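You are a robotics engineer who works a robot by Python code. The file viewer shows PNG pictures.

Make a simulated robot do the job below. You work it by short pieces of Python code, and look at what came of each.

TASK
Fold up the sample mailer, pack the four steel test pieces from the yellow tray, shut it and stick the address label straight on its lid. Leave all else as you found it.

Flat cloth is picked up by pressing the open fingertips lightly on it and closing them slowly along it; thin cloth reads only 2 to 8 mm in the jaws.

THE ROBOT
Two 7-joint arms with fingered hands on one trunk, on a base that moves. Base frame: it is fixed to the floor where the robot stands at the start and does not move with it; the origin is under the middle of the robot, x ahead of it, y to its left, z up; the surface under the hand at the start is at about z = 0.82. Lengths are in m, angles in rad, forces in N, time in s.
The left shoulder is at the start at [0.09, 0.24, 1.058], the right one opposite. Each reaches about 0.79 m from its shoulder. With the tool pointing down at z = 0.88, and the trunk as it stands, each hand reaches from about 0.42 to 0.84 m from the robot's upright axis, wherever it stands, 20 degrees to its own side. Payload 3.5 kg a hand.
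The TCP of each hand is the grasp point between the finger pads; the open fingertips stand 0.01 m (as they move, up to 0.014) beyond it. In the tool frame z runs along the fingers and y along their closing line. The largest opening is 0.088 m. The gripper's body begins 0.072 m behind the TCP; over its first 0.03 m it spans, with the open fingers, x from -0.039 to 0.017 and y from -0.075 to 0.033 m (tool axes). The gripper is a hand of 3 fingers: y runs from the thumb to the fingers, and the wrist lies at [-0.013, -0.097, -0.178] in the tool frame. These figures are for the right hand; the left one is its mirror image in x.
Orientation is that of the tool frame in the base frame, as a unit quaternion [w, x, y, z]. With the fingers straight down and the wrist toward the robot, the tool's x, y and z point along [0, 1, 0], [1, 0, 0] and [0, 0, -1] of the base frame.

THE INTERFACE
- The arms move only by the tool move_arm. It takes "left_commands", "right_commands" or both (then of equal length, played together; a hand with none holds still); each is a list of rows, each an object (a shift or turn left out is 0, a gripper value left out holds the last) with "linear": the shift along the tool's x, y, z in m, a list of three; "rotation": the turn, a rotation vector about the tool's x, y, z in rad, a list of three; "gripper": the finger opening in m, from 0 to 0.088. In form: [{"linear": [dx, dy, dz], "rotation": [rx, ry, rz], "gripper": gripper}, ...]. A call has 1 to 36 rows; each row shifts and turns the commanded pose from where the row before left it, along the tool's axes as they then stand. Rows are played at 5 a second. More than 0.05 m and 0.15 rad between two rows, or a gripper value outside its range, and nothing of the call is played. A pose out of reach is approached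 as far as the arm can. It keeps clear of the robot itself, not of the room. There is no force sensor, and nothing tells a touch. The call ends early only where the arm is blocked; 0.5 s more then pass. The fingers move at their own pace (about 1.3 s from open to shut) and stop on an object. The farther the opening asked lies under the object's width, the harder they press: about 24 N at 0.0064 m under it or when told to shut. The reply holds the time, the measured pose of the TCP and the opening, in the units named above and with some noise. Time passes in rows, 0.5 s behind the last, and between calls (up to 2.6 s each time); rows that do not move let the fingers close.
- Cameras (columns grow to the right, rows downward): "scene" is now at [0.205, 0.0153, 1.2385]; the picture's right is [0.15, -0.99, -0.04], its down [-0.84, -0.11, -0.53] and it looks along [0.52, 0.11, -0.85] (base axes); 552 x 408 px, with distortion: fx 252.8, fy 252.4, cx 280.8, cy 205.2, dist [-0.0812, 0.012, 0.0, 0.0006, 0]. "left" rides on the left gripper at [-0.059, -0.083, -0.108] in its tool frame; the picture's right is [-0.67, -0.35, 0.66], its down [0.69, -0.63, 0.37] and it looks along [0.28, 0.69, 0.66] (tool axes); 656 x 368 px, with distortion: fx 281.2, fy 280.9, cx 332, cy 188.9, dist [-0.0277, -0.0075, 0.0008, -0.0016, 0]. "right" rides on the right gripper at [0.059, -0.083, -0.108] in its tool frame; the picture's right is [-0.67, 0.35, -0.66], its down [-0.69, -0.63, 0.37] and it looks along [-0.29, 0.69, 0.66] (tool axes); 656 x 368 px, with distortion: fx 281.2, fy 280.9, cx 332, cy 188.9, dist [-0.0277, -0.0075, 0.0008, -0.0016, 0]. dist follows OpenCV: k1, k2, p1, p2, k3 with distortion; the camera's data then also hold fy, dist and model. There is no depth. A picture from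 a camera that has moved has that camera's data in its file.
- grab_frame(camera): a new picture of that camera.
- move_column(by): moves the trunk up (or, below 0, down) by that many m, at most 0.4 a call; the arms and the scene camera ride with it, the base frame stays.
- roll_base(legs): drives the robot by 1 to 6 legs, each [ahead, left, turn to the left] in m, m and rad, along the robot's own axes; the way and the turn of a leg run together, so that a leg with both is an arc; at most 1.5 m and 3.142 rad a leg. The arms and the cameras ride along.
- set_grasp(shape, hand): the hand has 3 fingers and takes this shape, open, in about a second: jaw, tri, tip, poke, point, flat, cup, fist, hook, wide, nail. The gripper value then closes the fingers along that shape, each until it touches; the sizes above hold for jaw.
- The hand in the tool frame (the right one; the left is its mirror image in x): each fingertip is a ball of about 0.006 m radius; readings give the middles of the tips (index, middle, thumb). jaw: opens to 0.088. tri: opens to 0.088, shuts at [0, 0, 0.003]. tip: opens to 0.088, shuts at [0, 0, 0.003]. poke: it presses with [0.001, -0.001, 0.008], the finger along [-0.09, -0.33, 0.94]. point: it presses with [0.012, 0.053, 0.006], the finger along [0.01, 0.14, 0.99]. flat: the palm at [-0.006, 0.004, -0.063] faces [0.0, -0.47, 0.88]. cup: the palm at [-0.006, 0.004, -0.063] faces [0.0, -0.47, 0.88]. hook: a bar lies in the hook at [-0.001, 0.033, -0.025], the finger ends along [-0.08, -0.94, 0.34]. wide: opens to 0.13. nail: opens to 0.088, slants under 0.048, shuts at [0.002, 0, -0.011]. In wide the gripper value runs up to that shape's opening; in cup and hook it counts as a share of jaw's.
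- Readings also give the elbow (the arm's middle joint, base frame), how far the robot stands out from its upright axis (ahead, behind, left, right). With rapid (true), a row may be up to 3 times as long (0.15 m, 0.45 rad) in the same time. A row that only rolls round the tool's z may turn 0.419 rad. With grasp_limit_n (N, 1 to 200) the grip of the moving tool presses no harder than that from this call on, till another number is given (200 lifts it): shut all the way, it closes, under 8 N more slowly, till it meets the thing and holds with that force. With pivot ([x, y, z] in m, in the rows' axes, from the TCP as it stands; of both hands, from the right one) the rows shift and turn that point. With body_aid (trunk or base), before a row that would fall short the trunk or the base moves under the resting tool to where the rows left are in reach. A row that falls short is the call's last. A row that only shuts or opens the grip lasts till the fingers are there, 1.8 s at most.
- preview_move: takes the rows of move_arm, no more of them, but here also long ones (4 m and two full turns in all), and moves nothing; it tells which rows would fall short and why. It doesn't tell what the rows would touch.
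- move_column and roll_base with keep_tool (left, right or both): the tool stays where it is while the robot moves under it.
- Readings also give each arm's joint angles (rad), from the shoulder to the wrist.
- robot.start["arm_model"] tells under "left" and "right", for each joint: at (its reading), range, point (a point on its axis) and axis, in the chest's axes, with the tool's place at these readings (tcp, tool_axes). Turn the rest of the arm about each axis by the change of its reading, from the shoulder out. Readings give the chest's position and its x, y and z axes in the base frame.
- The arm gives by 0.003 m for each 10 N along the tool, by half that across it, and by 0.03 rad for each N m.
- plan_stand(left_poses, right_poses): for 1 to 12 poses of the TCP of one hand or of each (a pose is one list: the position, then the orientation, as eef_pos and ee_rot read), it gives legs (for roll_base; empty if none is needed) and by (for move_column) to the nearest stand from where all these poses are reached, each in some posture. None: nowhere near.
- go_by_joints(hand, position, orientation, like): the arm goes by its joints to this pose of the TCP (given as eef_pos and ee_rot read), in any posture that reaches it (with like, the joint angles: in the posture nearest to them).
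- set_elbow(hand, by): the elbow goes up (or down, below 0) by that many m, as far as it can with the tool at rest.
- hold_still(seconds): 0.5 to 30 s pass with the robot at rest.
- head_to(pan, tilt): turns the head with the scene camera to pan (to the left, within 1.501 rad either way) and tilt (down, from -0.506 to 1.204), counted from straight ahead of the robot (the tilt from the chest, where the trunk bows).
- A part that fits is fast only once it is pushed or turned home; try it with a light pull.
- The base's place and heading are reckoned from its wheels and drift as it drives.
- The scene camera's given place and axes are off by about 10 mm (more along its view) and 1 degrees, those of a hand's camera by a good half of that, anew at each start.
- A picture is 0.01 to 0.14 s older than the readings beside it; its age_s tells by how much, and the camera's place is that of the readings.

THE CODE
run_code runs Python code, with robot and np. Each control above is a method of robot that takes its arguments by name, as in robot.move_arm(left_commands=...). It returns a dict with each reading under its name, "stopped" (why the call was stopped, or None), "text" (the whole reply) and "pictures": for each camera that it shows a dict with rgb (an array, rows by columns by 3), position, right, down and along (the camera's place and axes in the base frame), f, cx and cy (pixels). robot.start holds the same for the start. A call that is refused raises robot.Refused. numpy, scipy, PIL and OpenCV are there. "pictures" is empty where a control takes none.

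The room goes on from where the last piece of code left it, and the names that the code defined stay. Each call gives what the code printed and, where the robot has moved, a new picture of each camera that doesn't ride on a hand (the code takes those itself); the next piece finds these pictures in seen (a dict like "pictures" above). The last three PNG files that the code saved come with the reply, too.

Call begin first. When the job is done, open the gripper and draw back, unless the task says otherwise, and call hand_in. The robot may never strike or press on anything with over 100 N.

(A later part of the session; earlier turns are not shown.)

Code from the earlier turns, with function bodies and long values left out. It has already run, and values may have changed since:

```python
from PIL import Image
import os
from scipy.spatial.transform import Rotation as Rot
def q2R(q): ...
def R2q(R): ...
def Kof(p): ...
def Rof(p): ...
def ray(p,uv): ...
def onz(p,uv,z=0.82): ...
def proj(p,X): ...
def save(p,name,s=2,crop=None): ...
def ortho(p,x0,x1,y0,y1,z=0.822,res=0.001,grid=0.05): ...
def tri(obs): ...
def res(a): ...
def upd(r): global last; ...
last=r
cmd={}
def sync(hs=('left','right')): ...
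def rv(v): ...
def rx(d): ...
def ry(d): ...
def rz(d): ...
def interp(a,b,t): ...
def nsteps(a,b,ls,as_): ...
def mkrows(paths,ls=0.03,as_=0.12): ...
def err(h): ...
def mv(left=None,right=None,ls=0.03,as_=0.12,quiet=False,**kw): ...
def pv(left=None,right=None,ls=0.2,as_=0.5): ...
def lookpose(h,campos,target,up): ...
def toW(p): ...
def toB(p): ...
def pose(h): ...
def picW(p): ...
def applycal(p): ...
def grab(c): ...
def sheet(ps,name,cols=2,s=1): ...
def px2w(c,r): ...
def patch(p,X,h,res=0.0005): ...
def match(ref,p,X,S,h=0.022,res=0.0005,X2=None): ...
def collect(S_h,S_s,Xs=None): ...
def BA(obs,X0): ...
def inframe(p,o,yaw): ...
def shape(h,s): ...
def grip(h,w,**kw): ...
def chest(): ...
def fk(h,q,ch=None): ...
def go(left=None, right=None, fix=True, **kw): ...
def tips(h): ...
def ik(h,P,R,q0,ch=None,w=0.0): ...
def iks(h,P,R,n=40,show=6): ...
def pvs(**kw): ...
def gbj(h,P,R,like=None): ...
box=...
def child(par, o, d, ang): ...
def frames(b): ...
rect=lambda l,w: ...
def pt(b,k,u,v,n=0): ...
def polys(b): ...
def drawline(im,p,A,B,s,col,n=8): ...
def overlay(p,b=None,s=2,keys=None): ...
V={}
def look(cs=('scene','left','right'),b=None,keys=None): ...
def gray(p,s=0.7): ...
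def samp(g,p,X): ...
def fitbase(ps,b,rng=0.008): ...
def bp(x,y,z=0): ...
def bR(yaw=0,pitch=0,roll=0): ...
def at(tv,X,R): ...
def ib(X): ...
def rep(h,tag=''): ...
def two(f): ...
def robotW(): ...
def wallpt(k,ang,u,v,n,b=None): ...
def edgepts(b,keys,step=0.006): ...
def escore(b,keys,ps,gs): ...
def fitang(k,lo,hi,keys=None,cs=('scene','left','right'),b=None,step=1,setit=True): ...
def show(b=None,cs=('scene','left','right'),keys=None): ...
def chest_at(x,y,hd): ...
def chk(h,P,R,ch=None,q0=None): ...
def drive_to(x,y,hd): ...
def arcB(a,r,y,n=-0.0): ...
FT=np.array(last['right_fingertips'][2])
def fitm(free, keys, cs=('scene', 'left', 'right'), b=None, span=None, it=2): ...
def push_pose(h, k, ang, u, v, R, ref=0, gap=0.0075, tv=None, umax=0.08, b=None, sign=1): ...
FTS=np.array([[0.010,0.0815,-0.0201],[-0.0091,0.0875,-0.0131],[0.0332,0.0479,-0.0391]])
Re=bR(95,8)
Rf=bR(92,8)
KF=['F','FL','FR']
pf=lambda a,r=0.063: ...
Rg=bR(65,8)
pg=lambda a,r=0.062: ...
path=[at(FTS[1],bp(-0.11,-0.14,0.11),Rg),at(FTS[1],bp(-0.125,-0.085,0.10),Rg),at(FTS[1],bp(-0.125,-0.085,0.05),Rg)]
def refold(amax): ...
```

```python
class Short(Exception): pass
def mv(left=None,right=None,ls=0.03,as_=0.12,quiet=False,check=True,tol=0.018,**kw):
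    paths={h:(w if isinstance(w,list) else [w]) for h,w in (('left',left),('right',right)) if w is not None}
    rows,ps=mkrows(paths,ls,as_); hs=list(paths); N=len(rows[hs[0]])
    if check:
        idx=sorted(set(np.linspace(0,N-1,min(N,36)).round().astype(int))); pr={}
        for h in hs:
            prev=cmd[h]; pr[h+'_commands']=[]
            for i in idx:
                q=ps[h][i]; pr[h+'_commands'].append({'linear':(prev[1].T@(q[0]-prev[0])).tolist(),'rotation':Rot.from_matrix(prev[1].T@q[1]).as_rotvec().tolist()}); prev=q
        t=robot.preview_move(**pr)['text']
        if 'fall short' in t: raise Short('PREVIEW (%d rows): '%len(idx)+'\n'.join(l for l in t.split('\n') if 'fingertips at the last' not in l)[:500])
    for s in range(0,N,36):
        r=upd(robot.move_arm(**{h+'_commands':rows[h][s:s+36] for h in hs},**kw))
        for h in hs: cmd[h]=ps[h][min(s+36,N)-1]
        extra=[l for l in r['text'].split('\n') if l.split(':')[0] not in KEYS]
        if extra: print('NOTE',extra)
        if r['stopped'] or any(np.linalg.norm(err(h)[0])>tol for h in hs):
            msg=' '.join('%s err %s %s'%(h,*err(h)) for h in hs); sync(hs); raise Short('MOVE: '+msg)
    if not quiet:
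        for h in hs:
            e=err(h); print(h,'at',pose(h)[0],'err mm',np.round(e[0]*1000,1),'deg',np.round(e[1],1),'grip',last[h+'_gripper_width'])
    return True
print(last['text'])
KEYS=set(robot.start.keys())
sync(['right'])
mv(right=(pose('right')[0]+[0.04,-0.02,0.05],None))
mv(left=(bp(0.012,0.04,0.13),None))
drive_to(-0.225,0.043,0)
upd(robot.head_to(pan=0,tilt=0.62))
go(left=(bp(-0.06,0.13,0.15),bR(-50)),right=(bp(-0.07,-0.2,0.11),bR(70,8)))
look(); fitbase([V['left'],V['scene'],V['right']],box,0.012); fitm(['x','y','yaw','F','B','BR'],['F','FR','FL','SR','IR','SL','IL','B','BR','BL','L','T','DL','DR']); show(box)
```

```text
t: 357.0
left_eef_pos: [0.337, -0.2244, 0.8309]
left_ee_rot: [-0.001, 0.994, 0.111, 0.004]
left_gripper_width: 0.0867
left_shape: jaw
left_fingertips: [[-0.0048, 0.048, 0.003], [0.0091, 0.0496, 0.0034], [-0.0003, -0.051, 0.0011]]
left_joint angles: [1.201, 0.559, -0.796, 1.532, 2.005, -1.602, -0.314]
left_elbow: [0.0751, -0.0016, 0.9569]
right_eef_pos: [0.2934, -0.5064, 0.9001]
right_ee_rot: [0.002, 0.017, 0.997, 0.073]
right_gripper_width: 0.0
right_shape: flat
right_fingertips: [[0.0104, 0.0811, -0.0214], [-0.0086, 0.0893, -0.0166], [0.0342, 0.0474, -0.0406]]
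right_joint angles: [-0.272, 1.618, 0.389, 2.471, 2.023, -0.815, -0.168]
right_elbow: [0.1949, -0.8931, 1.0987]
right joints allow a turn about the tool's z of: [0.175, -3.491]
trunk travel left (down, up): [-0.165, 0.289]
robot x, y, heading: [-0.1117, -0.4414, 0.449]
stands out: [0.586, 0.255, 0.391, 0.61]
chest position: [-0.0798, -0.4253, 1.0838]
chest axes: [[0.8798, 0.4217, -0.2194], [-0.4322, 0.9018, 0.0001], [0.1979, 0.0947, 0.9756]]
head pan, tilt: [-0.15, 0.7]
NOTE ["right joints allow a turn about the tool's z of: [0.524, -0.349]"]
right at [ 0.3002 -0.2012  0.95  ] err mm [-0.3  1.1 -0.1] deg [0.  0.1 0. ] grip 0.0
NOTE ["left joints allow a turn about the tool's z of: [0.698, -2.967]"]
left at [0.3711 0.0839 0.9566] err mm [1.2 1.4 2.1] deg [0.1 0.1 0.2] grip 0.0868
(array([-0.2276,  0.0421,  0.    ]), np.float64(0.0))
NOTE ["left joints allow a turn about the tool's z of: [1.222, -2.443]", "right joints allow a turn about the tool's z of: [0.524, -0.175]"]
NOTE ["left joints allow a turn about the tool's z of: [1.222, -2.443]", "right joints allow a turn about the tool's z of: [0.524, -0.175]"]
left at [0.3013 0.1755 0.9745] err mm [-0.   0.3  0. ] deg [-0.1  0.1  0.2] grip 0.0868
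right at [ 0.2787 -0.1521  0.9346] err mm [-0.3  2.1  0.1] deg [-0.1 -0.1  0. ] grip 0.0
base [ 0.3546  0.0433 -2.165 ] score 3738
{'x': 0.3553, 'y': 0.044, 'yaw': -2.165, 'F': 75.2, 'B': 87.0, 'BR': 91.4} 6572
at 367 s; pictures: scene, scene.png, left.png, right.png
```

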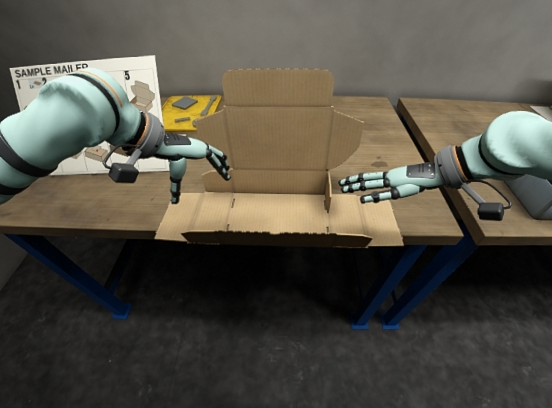

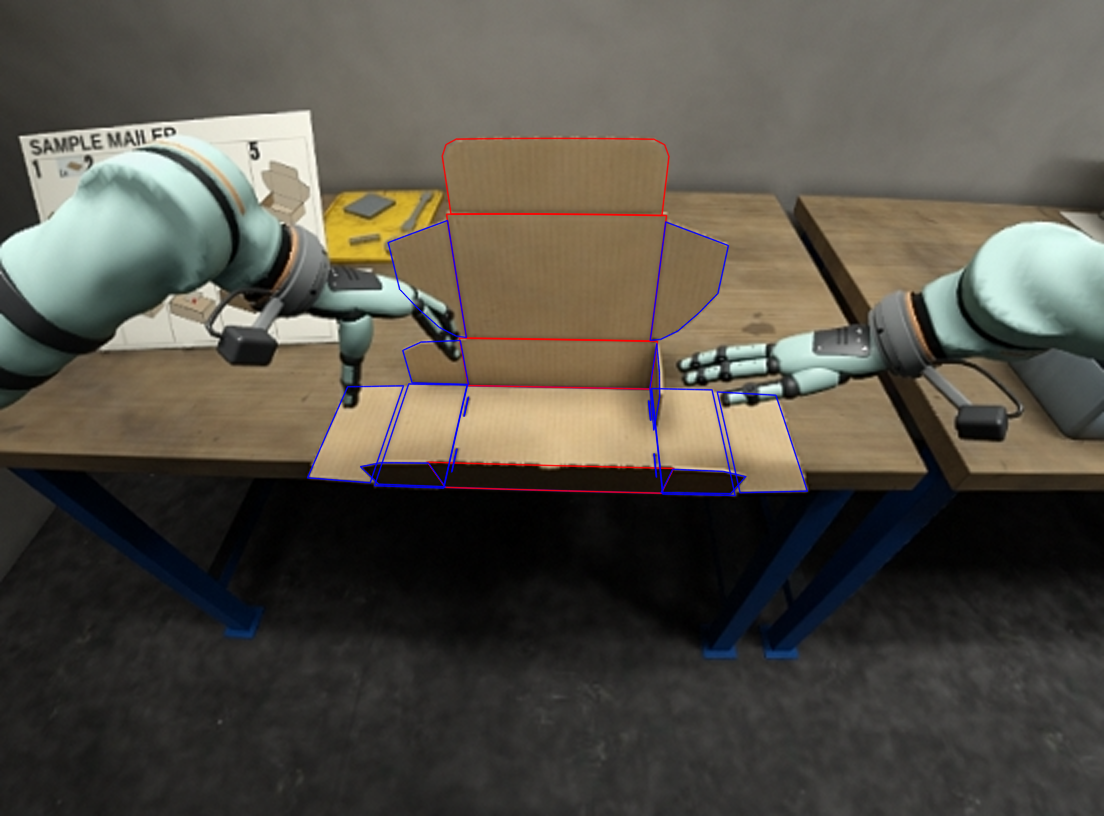

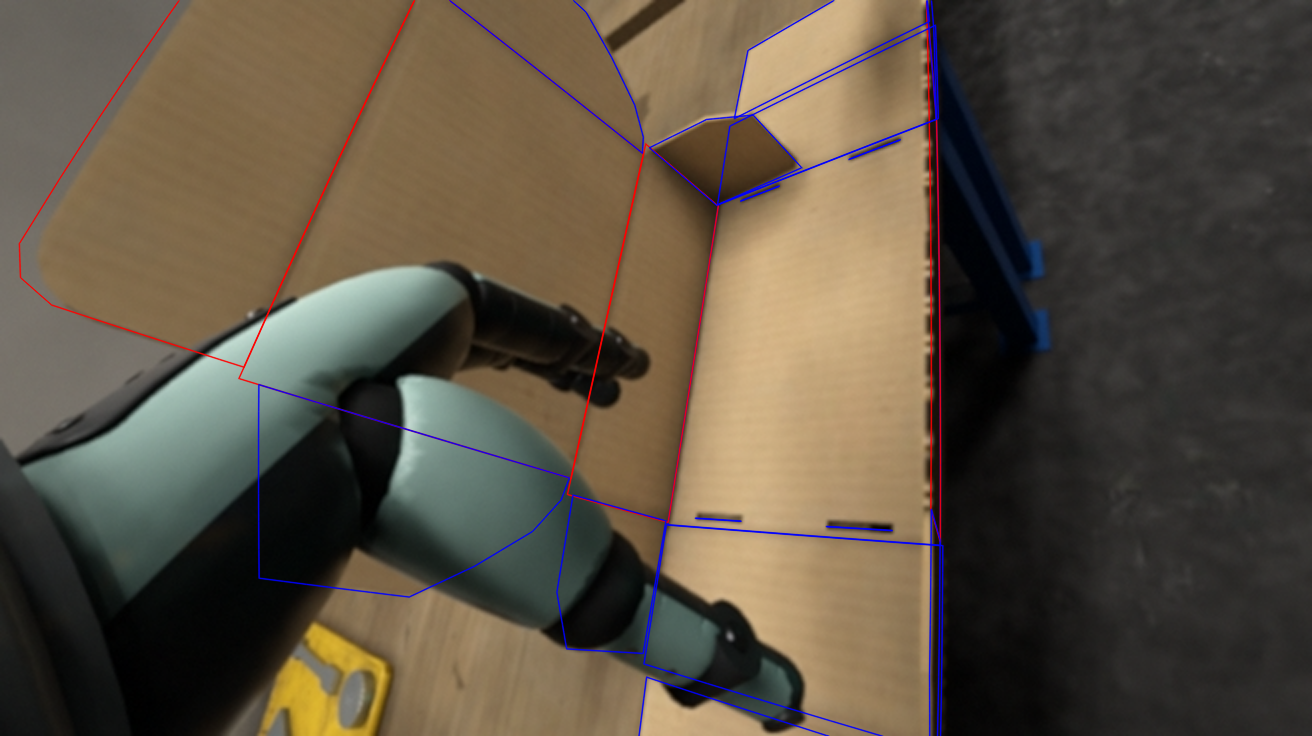

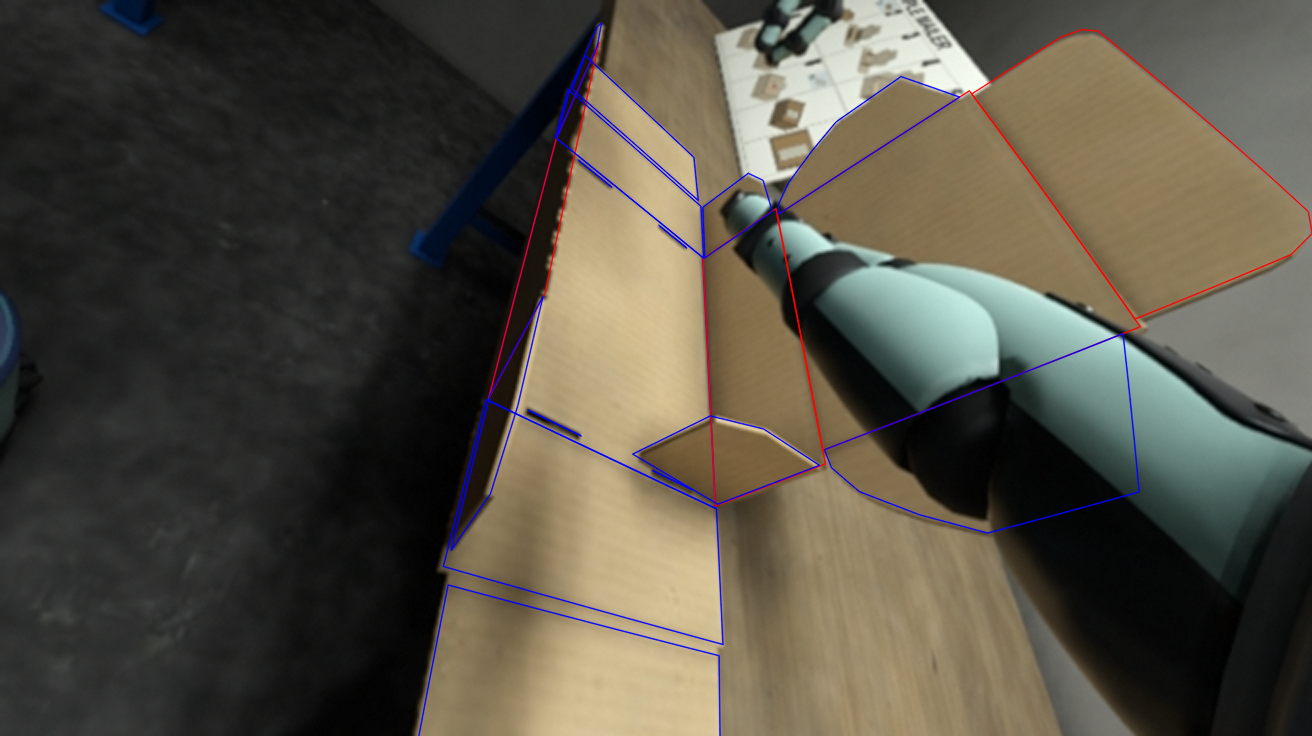

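```python
KEYS|={"right joints allow a turn about the tool's z of","left joints allow a turn about the tool's z of"}
ALLK=['F','FR','FL','SR','IR','SL','IL','B','BR','BL','L','T','DL','DR']
go(left=[(bp(0.005,0.04,0.13),bR(-90,-2)),(bp(0.005,0.04,0.02),bR(-90,-2))])
mv(left=(bp(0.005,0.04,-0.001),None),ls=0.005); rep('left')
Rg=bR(68,8)
path=[at(FTS[1],bp(-0.11,-0.12,0.11),Rg),at(FTS[1],bp(-0.12,-0.085,0.10),Rg),at(FTS[1],bp(-0.12,-0.085,0.05),Rg)]
mv(right=path,ls=0.02)
refold(112)
```

```text
left at [0.3621 0.0846 0.8422] err mm [ 0.3  0.8 -2.3] deg [ 0.2  0.  -0.1] grip 0.0868
left at [0.3608 0.0843 0.8322] err mm [-1.   0.5  8.7] deg [-1.6 -0.4 -0. ] grip 0.0857
 left err [-1.   0.5  8.7] [-1.6 -0.4 -0. ] tips(box mm) [[-0.8, -7.5, 4.3], [14.4, -9.7, 5.7], [3.7, 91.4, 7.0]] w 0.0857
right at [ 0.1882 -0.1093  0.8489] err mm [-1.   0.8 -0.4] deg [-0.1 -0.3  0. ] grip 0.0
F [(109.0, 1204)] median 966
F [(86.5, 1356), (100.0, 893), (96.0, 845)] median 846
at 380 s; pictures: scene, scene.png, left.png, right.png
```

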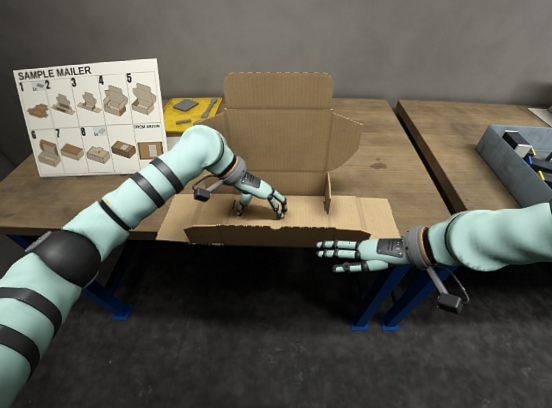

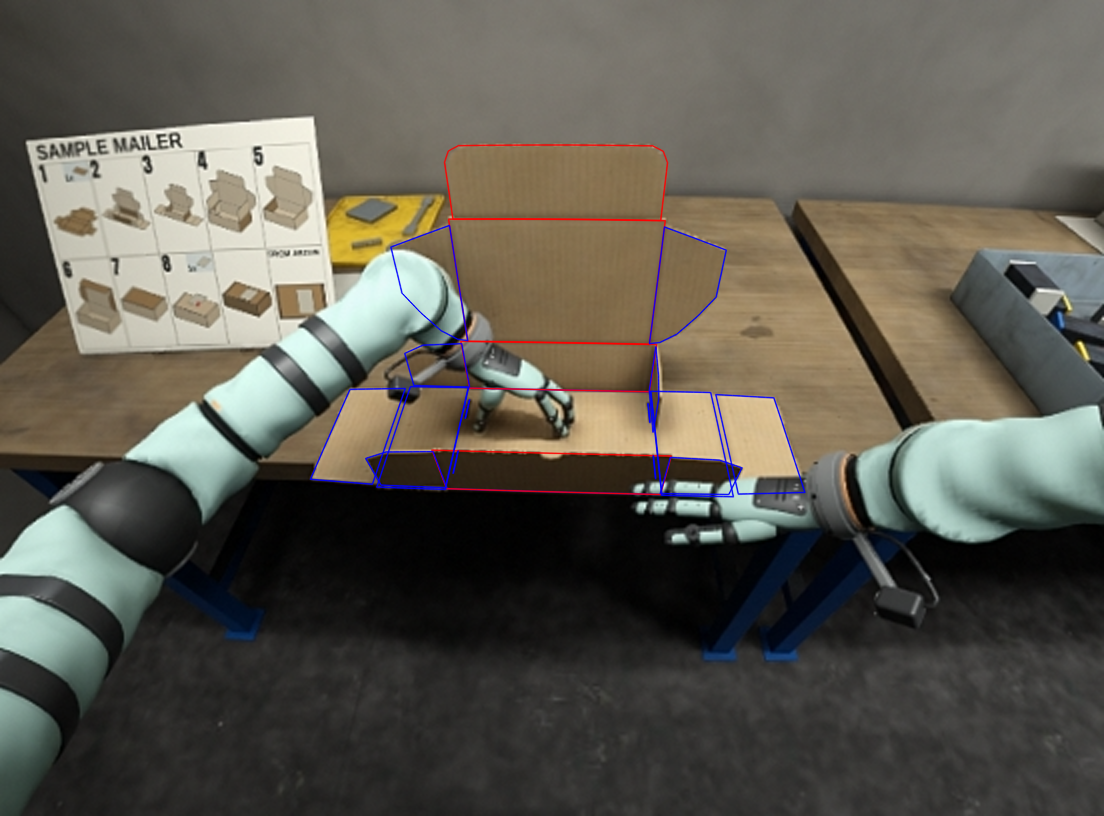

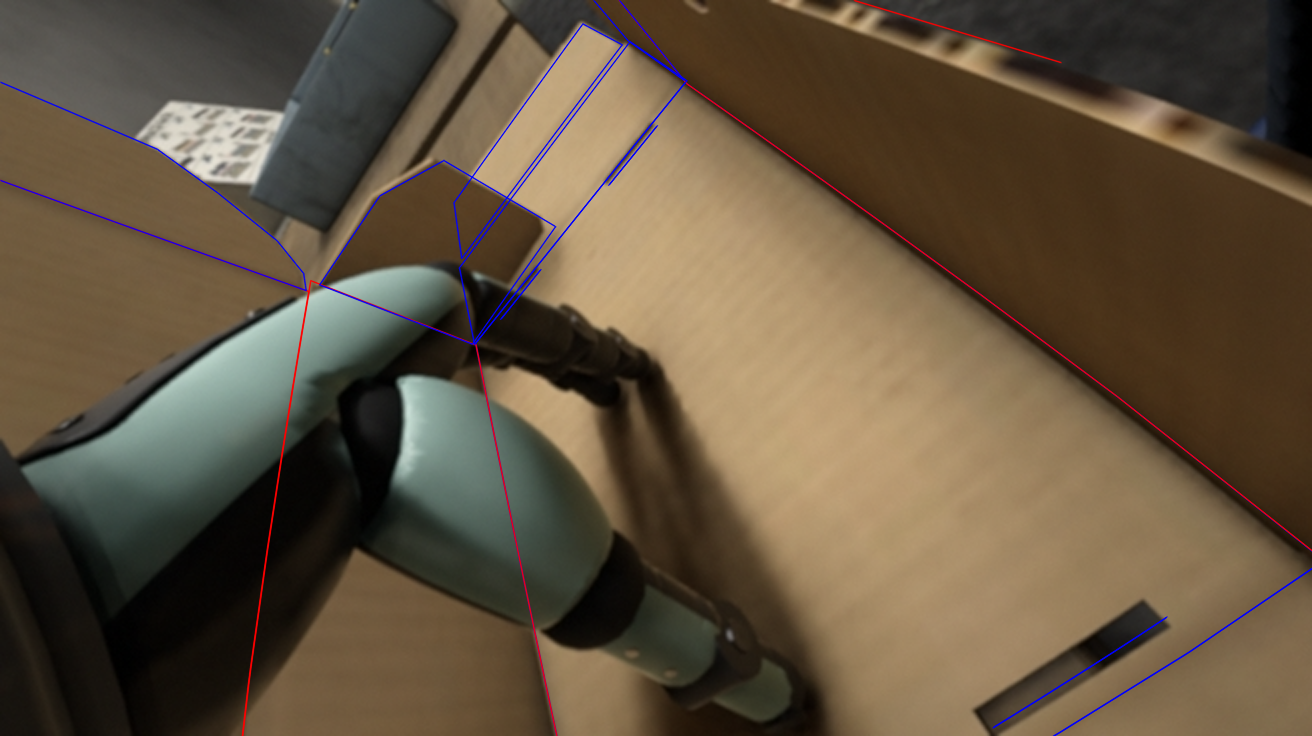

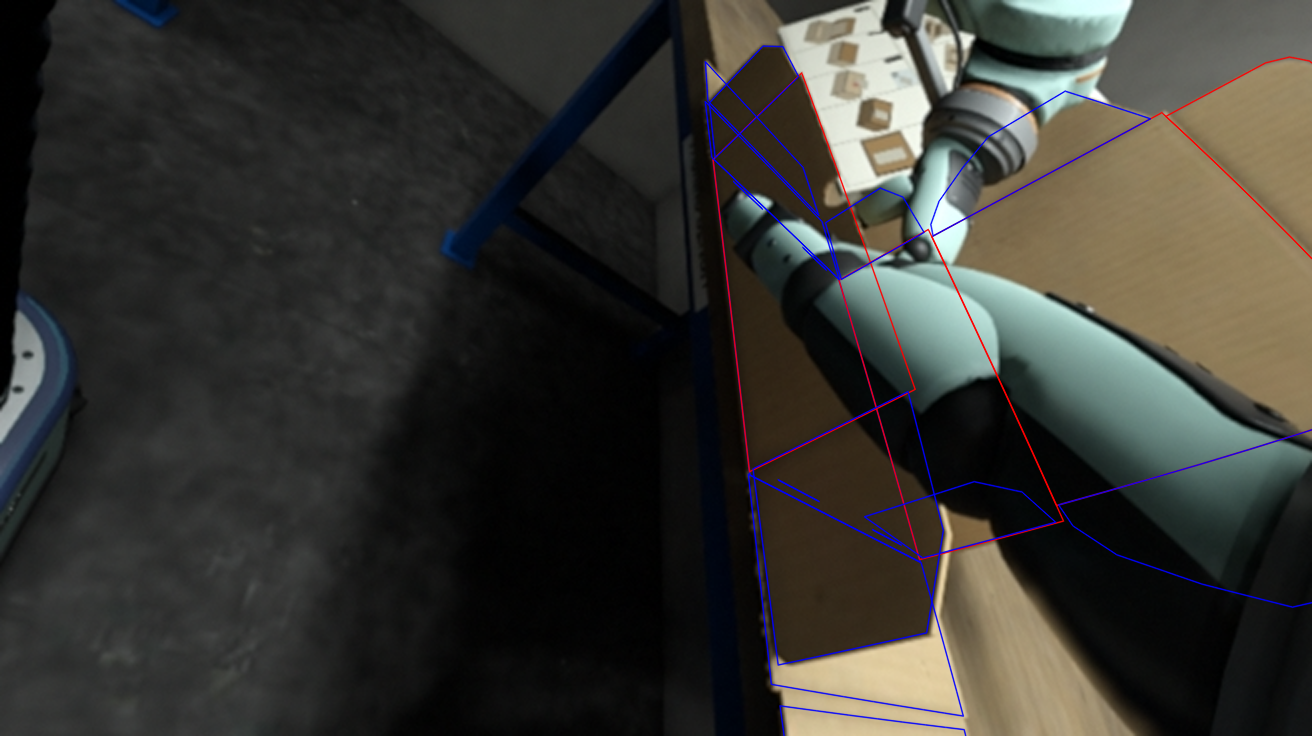

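```python
box['F']=87.5
Re=bR(80,8)
pe=lambda a,u=0.058:push_pose('right','FR',a,u,-0.022,Re,ref=1,tv=FTS)
path=[at(FTS[1],bp(-0.112,-0.17,0.03),Re)]+[pe(a,0.058 if a<50 else (0.052 if a<80 else 0.044)) for a in list(range(0,121,10))+[128]]
for P,R in path[1::3]: print(np.round(ib(P+FTS@R.T)*1000).tolist())
mv(right=path[:8],ls=0.01); box['FR']=60; look(('scene',),b=box); os.replace('scene.png','a.png')
mv(right=path[8:],ls=0.008); rep('right'); rep('left')
look(); fitang('FR',100,150); fitang('F',65,95,['F','FL']); show(box,('left',)); os.replace('left.png','b.png')
mv(right=[pe(a,0.048) for a in (110,90,70,55)],ls=0.012)
look(); fitang('F',72,95,['F','FL']); fitang('FR',60,120); show(box,('left',))
Image.open('a.png').save('a.png'); Image.open('b.png').save('b.png'); Image.open('left.png').save('left.png')
```

```text
[[-106.0, -177.0, 27.0], [-86.0, -174.0, 21.0], [-135.0, -208.0, 41.0]]
[[-76.0, -173.0, 28.0], [-56.0, -169.0, 22.0], [-105.0, -204.0, 42.0]]
[[-57.0, -151.0, 29.0], [-37.0, -148.0, 23.0], [-86.0, -183.0, 43.0]]
[[-55.0, -126.0, 29.0], [-35.0, -123.0, 23.0], [-84.0, -158.0, 43.0]]
[[-53.0, -109.0, 29.0], [-33.0, -106.0, 23.0], [-82.0, -141.0, 43.0]]
Traceback (most recent call last):
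  File "code56", line 7, in <module>
    mv(right=path[:8],ls=0.01); box['FR']=60; look(('scene',),b=box); os.replace('scene.png','a.png')
    ~~^^^^^^^^^^^^^^^^^^^^^^^^
  File "code54", line 13, in mv
    if 'fall short' in t: raise Short('PREVIEW (%d rows): '%len(idx)+'\n'.join(l for l in t.split('\n') if 'fingertips at the last' not in l)[:500])
                          ^^^^^^^^^^^^^^^^^^^^^^^^^^^^^^^^^^^^^^^^^^^^^^^^^^^^^^^^^^^^^^^^^^^^^^^^^^^^^^^^^^^^^^^^^^^^^^^^^^^^^^^^^^^^^^^^^^^^^^^^^^
Short: PREVIEW (24 rows): right hand would fall short: row 7, 9, 11, 13, 16, 20 (row 7: joint 1, 5 at its end (1 is at the shoulder); short by 0.01 m and 0.017 rad; another posture of the arm reaches the last pose; with body_aid the robot looks for a place from which the rows are in reach)
at 380 s; pictures: scene
```

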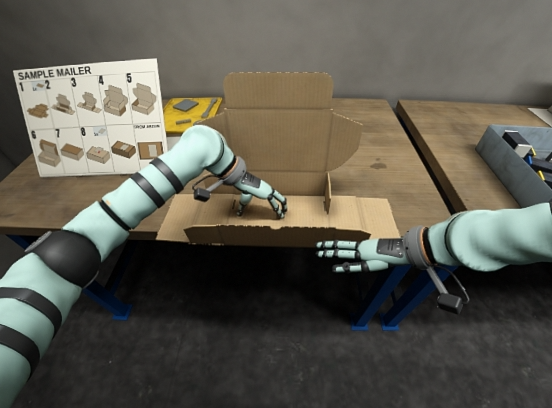

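```python
print(last['right_joint angles'],toW(last['right_elbow']),last['left_joint angles'])
o=iks('right',*path[0],n=40,show=8)
```

```text
[-1.023, 2.454, 0.866, 2.129, 2.358, -0.105, -0.703] [ 0.0258 -0.3994  1.1984] [1.285, 0.546, -0.77, 1.175, 2.019, -1.557, -0.463]
  m 0.56 [ 0.42  0.83  0.02  1.95 -2.18  1.81  1.75] elbow [-0.05 -0.41  0.88]
  m 0.56 [ 0.44  0.63  0.15  1.95  2.13 -2.11 -0.12] elbow [-0.05 -0.37  0.85]
  m 0.55 [ 0.63  1.39 -0.58  1.97 -1.46  1.05  1.92] elbow [-0.04 -0.48  1.03]
  m 0.54 [ 0.7   1.44 -0.69  1.97  2.29 -0.98 -0.71] elbow [-0.04 -0.48  1.05]
  m 0.52 [ 1.13  1.57 -1.25  1.99 -1.06  0.76  1.79] elbow [-0.02 -0.47  1.1 ]
  m 0.39 [ 0.48  0.43  0.29  1.96  2.22 -2.48  0.07] elbow [-0.04 -0.32  0.82]
  m 0.33 [ 1.92  1.51 -2.24  1.98 -0.44  0.55  1.35] elbow [ 0.01 -0.44  1.18]
  m 0.11 [ 0.52  0.32  0.37  1.96  2.35 -2.75  0.25] elbow [-0.03 -0.29  0.82]
at 380 s; pictures: none, as the robot has not moved
```

```python
mv(right=[at(FTS[1],bp(-0.125,-0.09,0.13),Rg),(np.array([0.22,-0.22,1.08]),bR(60,8))])
P,R=pose('right'); q,e,pts=ik('right',P,R,[0.7,1.2,-0.6,1.95,2.25,-1.3,-0.5]); print(q,e,pts[3])
gbj('right',P,R,q)
print(pvs(right=[at(FTS[1],bp(-0.115,-0.17,0.12),Re)]+path))
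```

```text
right at [ 0.2183 -0.2178  1.0794] err mm [-1.7  2.2 -0.6] deg [-0.1  0.   0.1] grip 0.0
[ 0.9871  1.6899 -0.2876  2.003   2.5245 -1.3499  0.0721] 1.0204456247690005e-05 [-0.0551 -0.4815  1.1419]
right [ 0.2178 -0.2176  1.08  ] [0.967, 1.7, -0.251, 2.007, 2.539, -1.36, 0.075] elbow [-0.0559 -0.4815  1.1436]
every row is in reach
at 384 s; pictures: scene
```

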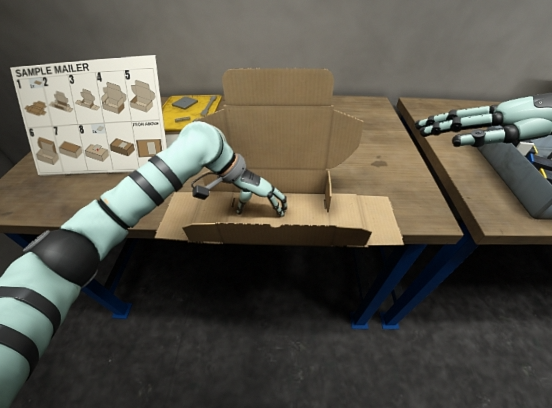

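```python
rep('left')
go(right=[at(FTS[1],bp(-0.115,-0.17,0.12),Re),path[0]]); rep('left'); print(last['right_joint angles'])
mv(right=path[1:8],ls=0.01); box['FR']=60; look(('scene',),b=box); os.replace('scene.png','a.png')
mv(right=path[8:],ls=0.008); rep('right'); rep('left')
look(); fitang('FR',100,150); fitang('F',65,95,['F','FL']); show(box,('left',)); os.replace('left.png','b.png')
mv(right=[pe(a,0.048) for a in (110,90,70,55)],ls=0.012)
look(); fitang('F',72,95,['F','FL']); fitang('FR',60,120); show(box,('left',))
Image.open('a.png').save('a.png'); Image.open('b.png').save('b.png'); Image.open('left.png').save('left.png')
```

```text
left err [ 0.4 -0.2 10.2] [-1.9 -0.6 -0. ] tips(box mm) [[0.6, -8.2, 6.0], [14.5, -9.9, 5.5], [5.1, 90.8, 8.2]] w 0.0869
right at [ 0.2119 -0.2014  0.8311] err mm [1.7 1.3 1.8] deg [-0.1 -0.   0.2] grip 0.0
 left err [ 0.  -0.9  8.3] [-1.7 -0.5 -0. ] tips(box mm) [[0.3, -8.9, 4.0], [14.6, -10.9, 4.5], [4.7, 90.1, 6.4]] w 0.0862
[0.531, 1.3, -0.386, 1.986, 2.196, -1.199, -0.536]
right at [ 0.2839 -0.1828  0.8236] err mm [-1.9  0.7  1.2] deg [-0.1  0.   0.1] grip 0.0
right at [ 0.2903 -0.1364  0.8232] err mm [-1.   0.9  0.6] deg [-0.1  0.   0.1] grip 0.0805
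 right err [-1.   0.9  0.6] [-0.1  0.   0.1] tips(box mm) [[-54.2, -106.3, 29.7], [-34.2, -100.0, 26.3], [-84.8, -136.2, 45.4]] w 0.0805
 left err [ 0.1 -0.9  8.6] [-1.9 -0.5 -0. ] tips(box mm) [[0.4, -8.9, 4.4], [14.1, -10.4, 4.5], [4.8, 90.1, 6.6]] w 0.0866
FR [(129.0, 404), (124.0, 348), (109.0, 226)] median 225
F [(82.0, 812), (95.0, 430), (65.0, 252)] median 422
right at [ 0.2764 -0.1832  0.8271] err mm [-0.7  1.1  1.8] deg [-0.1  0.   0.1] grip 0.0
F [(79.0, 893), (90.0, 461), (95.0, 451)] median 455
FR [(84.0, 458), (109.0, 298), (118.0, 235)] median 276
at 395 s; pictures: scene, a.png, b.png, left.png
```

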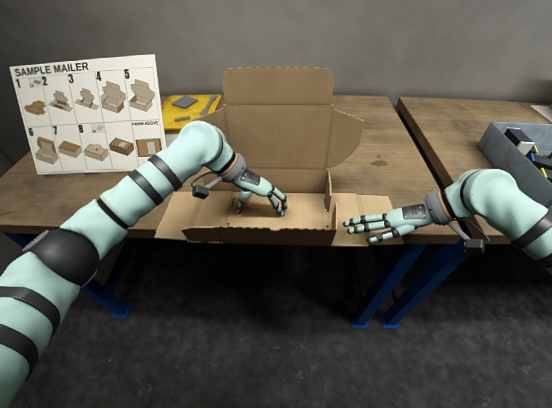

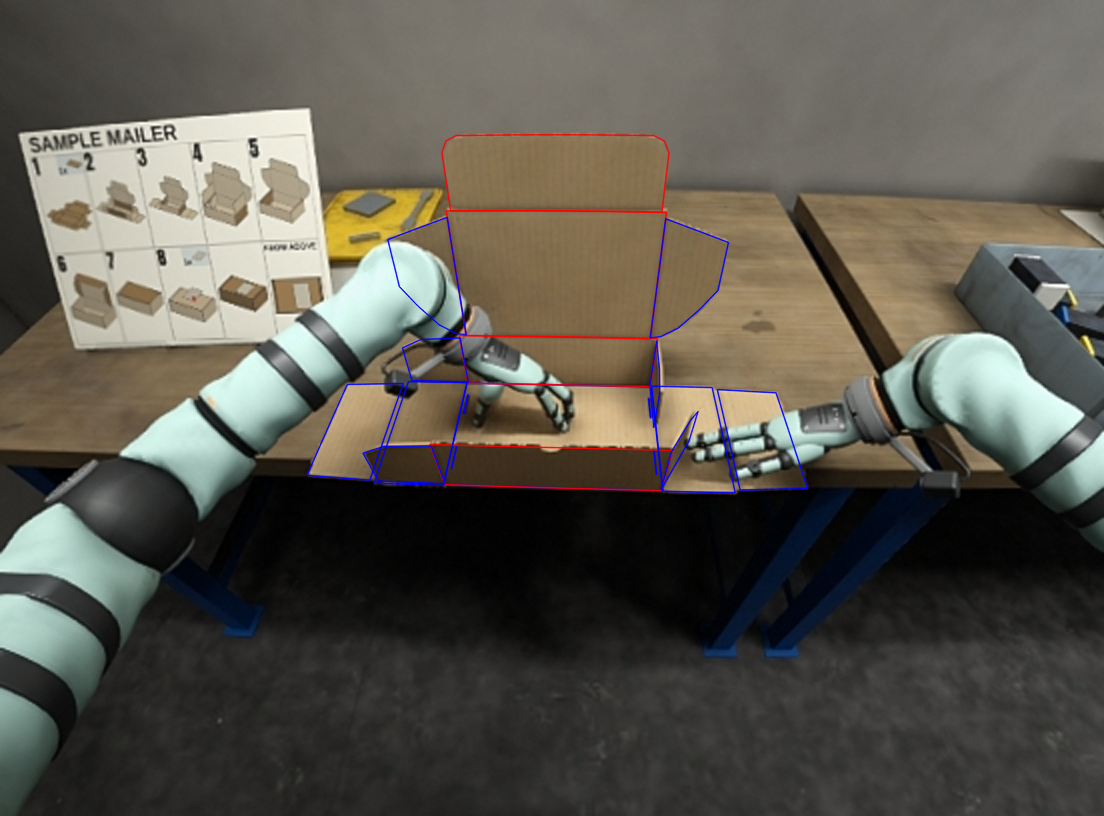

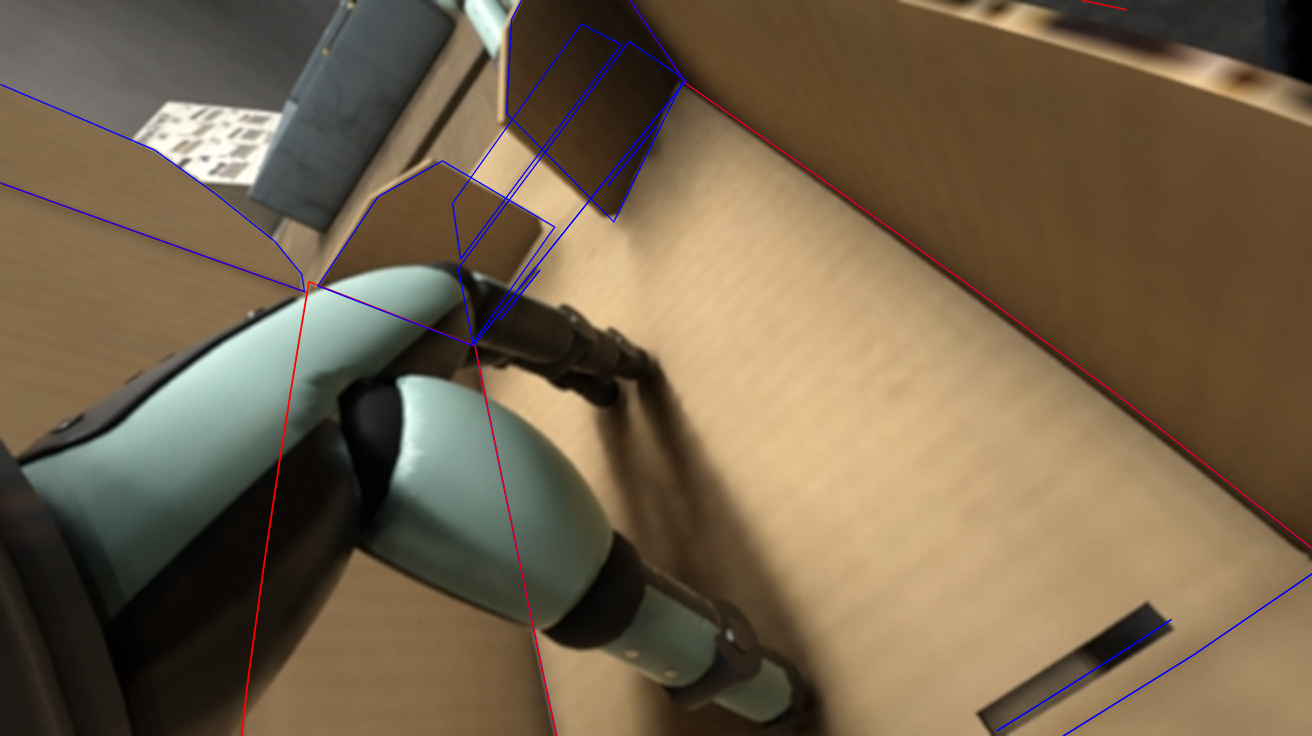

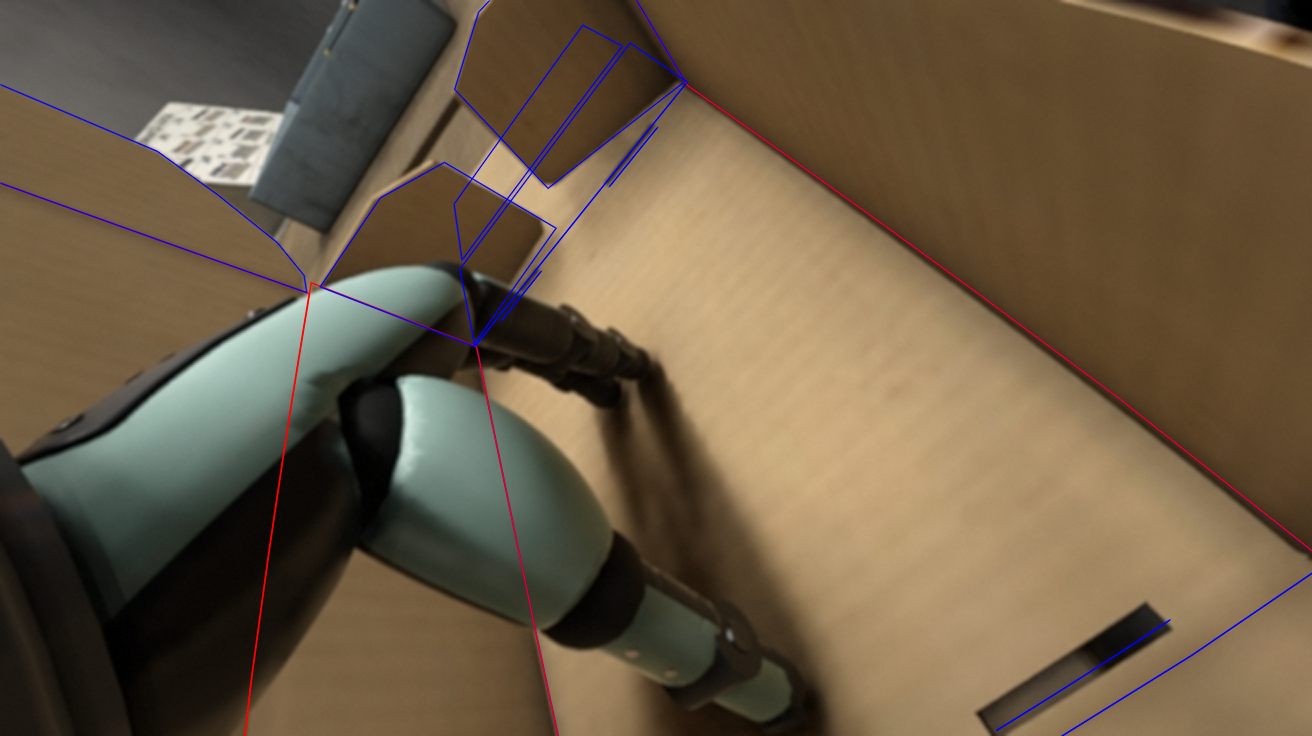

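```python
mv(right=[at(FTS[1],bp(-0.04,-0.19,0.03),Re),at(FTS[1],bp(-0.04,-0.19,0.13),Re)],left=[(bp(0.005,0.04,0.02),None),(bp(0.005,0.04,0.125),None)],ls=0.02)
shape('right','jaw')
go(left=(bp(-0.08,0.26,0.13),bR(-75,5)),right=(bp(0.0,-0.1,0.13),bR(90,-2)))
shape('left','flat'); upd(robot.hold_still(seconds=1)); print(last['left_fingertips'],last['left_joint angles'],last['right_joint angles'])
look(); fitbase([V['left'],V['scene'],V['right']],box,0.004); fitm(['x','y','yaw','F','B','BR','FR'],ALLK); show(box)
```

```text
left at [0.3622 0.0845 0.9488] err mm [ 0.4  0.6 -0.7] deg [ 0.3 -0.   0. ] grip 0.0873
right at [ 0.2803 -0.2243  0.9301] err mm [-1.1  1.   0.8] deg [-0.1  0.   0.1] grip 0.0
left at [0.2863 0.3052 0.9558] err mm [ 1.1 -1.7  1.3] deg [-0.4 -0.2 -0.2] grip 0.0873
right at [ 0.3505 -0.0549  0.9542] err mm [-1.1  1.  -0.3] deg [-0.   0.3 -0. ] grip 0.0857
[[-0.0104, 0.0797, -0.0211], [0.0081, 0.0894, -0.0167], [-0.0353, 0.0467, -0.0392]] [0.946, 1.276, -0.408, 1.714, 2.433, -1.595, -0.307] [1.45, 0.808, -0.799, 1.363, 2.278, -1.702, -0.204]
base [ 0.3557  0.0446 -2.1473] score 2519
{'x': 0.355, 'y': 0.0439, 'yaw': -2.1473, 'F': 79.7, 'B': 86.3, 'BR': 90.7, 'FR': 84.7} 6959
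at 405 s; pictures: scene, scene.png, left.png, right.png
```

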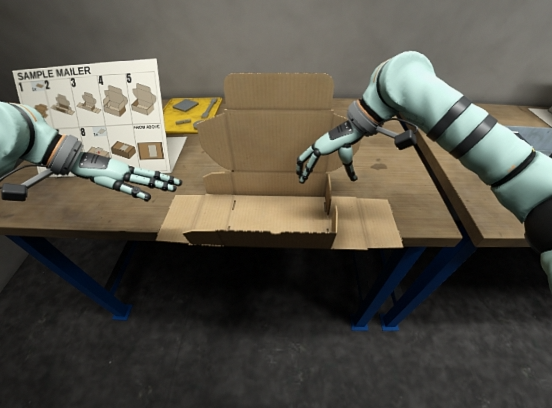

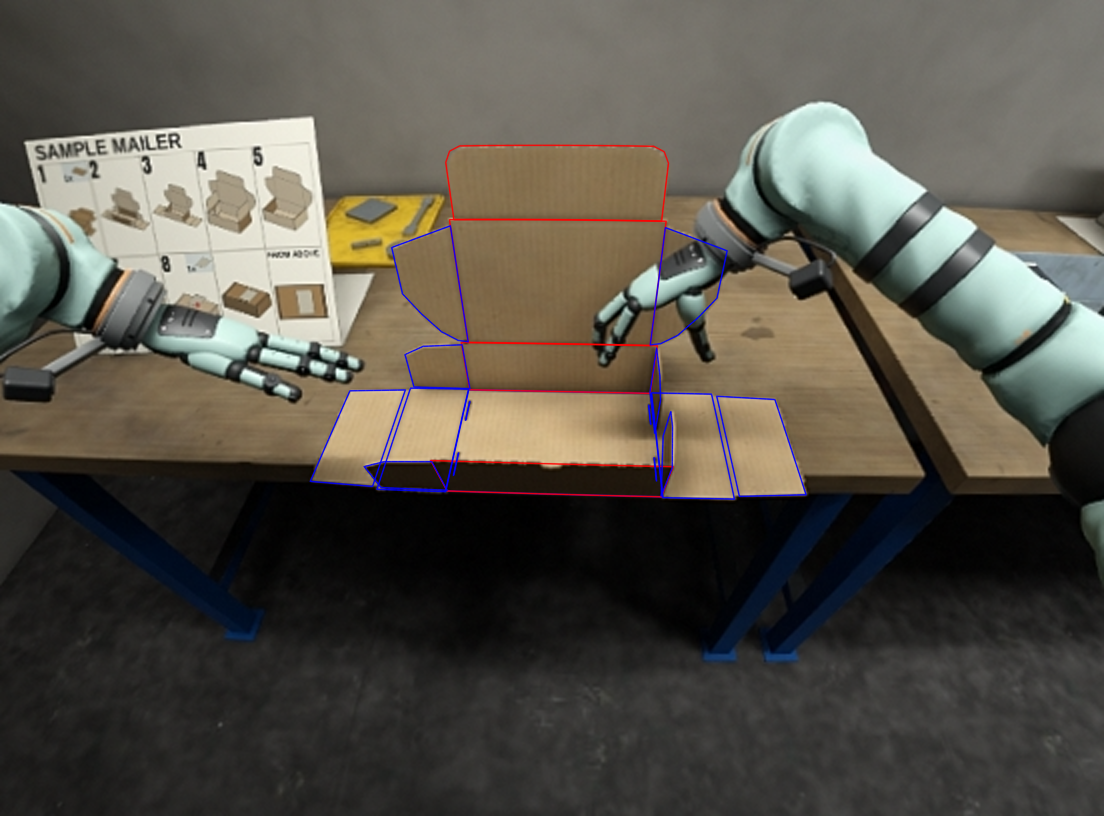

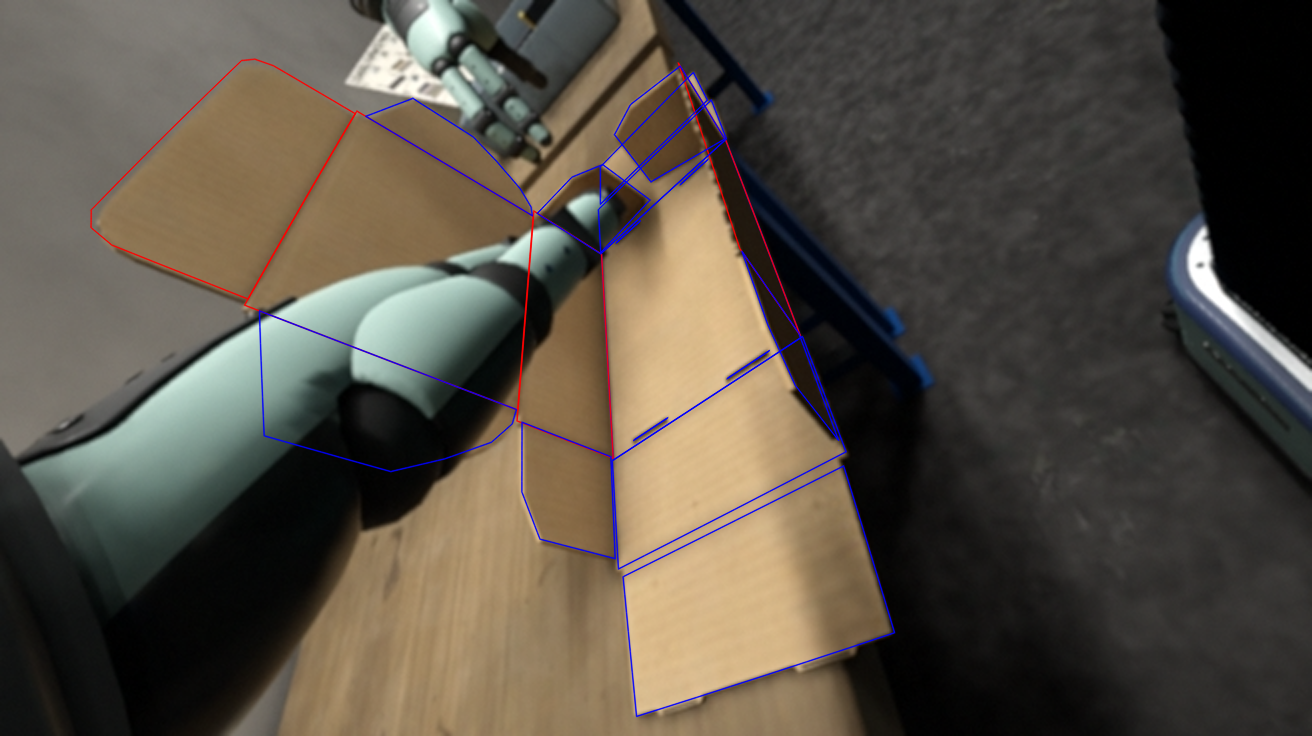

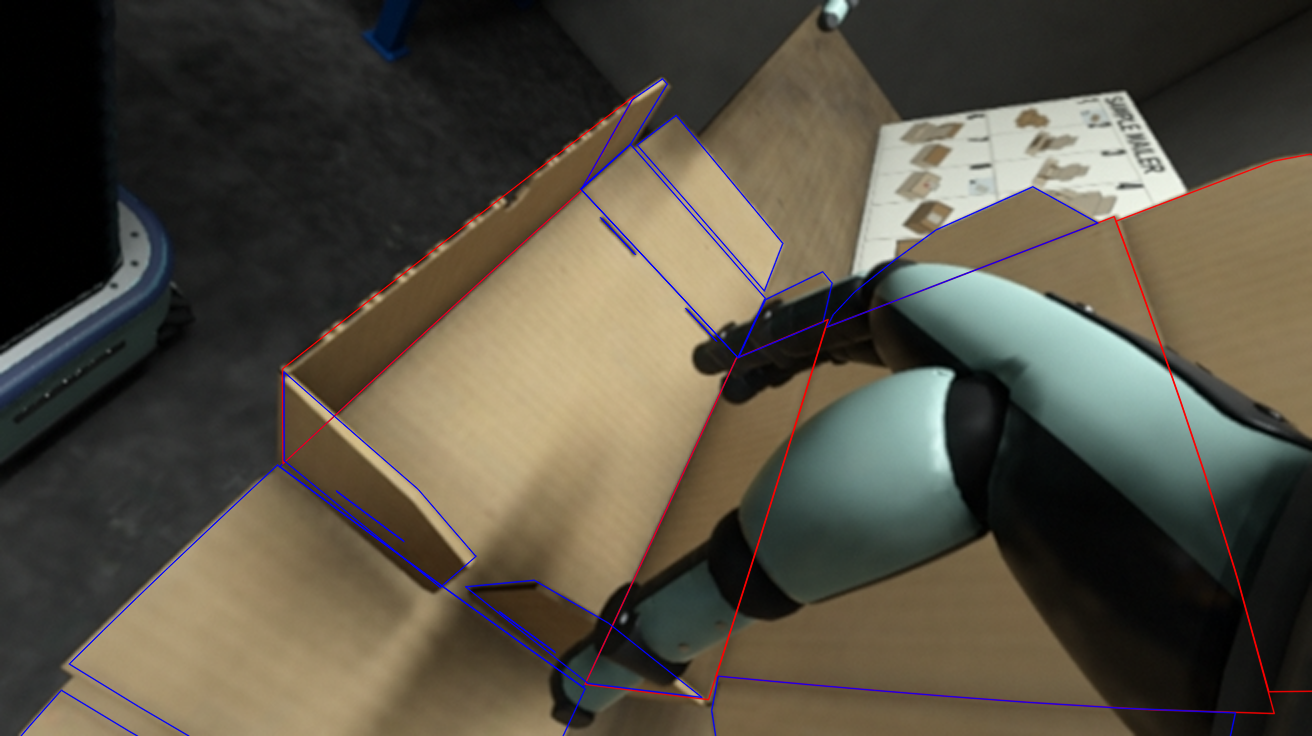

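```python
go(right=[(bp(0.0,-0.03,0.13),bR(90,-2)),(bp(0.0,-0.03,0.02),bR(90,-2))])
mv(right=(bp(0.0,-0.03,-0.001),None),ls=0.005); rep('right')
FTL=FTS*[-1,1,1]; Rl=bR(-80,8)
pl=lambda a,u=0.058:push_pose('left','FL',a,u,0.022,Rl,ref=1,tv=FTL,b=dict(box,F=85))
path=[at(FTL[1],bp(-0.112,0.17,0.03),Rl)]+[pl(a,0.058 if a<50 else (0.052 if a<80 else 0.044)) for a in list(range(0,121,10))+[132]]
go(left=[at(FTL[1],bp(-0.115,0.17,0.12),Rl),path[0]])
mv(left=path[1:],ls=0.009); rep('right'); rep('left')
look(); fitang('F',65,95,['F','FR']); fitang('FL',100,150); show(box,('right',)); os.replace('right.png','b.png')
mv(left=[pl(a,0.048) for a in (110,90,70,55)],ls=0.012)
look(); fitang('F',72,95,['F','FR']); fitang('FL',60,120); show(box,('scene','right'))
Image.open('b.png').save('b.png')
```

```text
right at [0.3528 0.014  0.8443] err mm [-1.1  0.  -0.2] deg [-0.   0.3  0.1] grip 0.0857
right at [0.3529 0.0144 0.8315] err mm [-0.9  0.5  8. ] deg [ 1.5 -0.1 -0. ] grip 0.0851
 right err [-0.9  0.5  8. ] [ 1.5 -0.1 -0. ] tips(box mm) [[-6.1, 20.6, 4.1], [7.9, 21.4, 5.0], [-1.6, -80.7, 6.6]] w 0.0851
left at [0.23   0.3012 0.8307] err mm [1.1 0.4 1.4] deg [-0.1  0.4 -0.1] grip 0.0805
left at [0.3038 0.2266 0.8229] err mm [ 0.5 -0.7 -1.6] deg [-0.3  0.3 -0. ] grip 0.0805
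 right err [-1.   1.4  8.7] [ 1.7 -0.4 -0.1] tips(box mm) [[-6.1, 21.6, 4.9], [8.2, 21.3, 4.5], [-1.8, -79.8, 7.1]] w 0.0858
 left err [ 0.5 -0.7 -1.6] [-0.3  0.3 -0. ] tips(box mm) [[-52.9, 104.4, 29.8], [-35.0, 97.3, 27.7], [-84.3, 134.7, 44.4]] w 0.0805
F [(81.0, 874), (95.0, 637), (69.0, 400)] median 533
FL [(127.0, 451), (109.0, 245), (141.0, 214)] median 241
left at [0.2973 0.2764 0.8243] err mm [ 1.8 -1.   0.7] deg [-0.3  0.2 -0.2] grip 0.0805
F [(79.0, 877), (95.0, 598)] median 536
FL [(85.0, 476), (60.0, 295), (68.0, 282)] median 265
at 420 s; pictures: scene, scene.png, right.png, b.png
```

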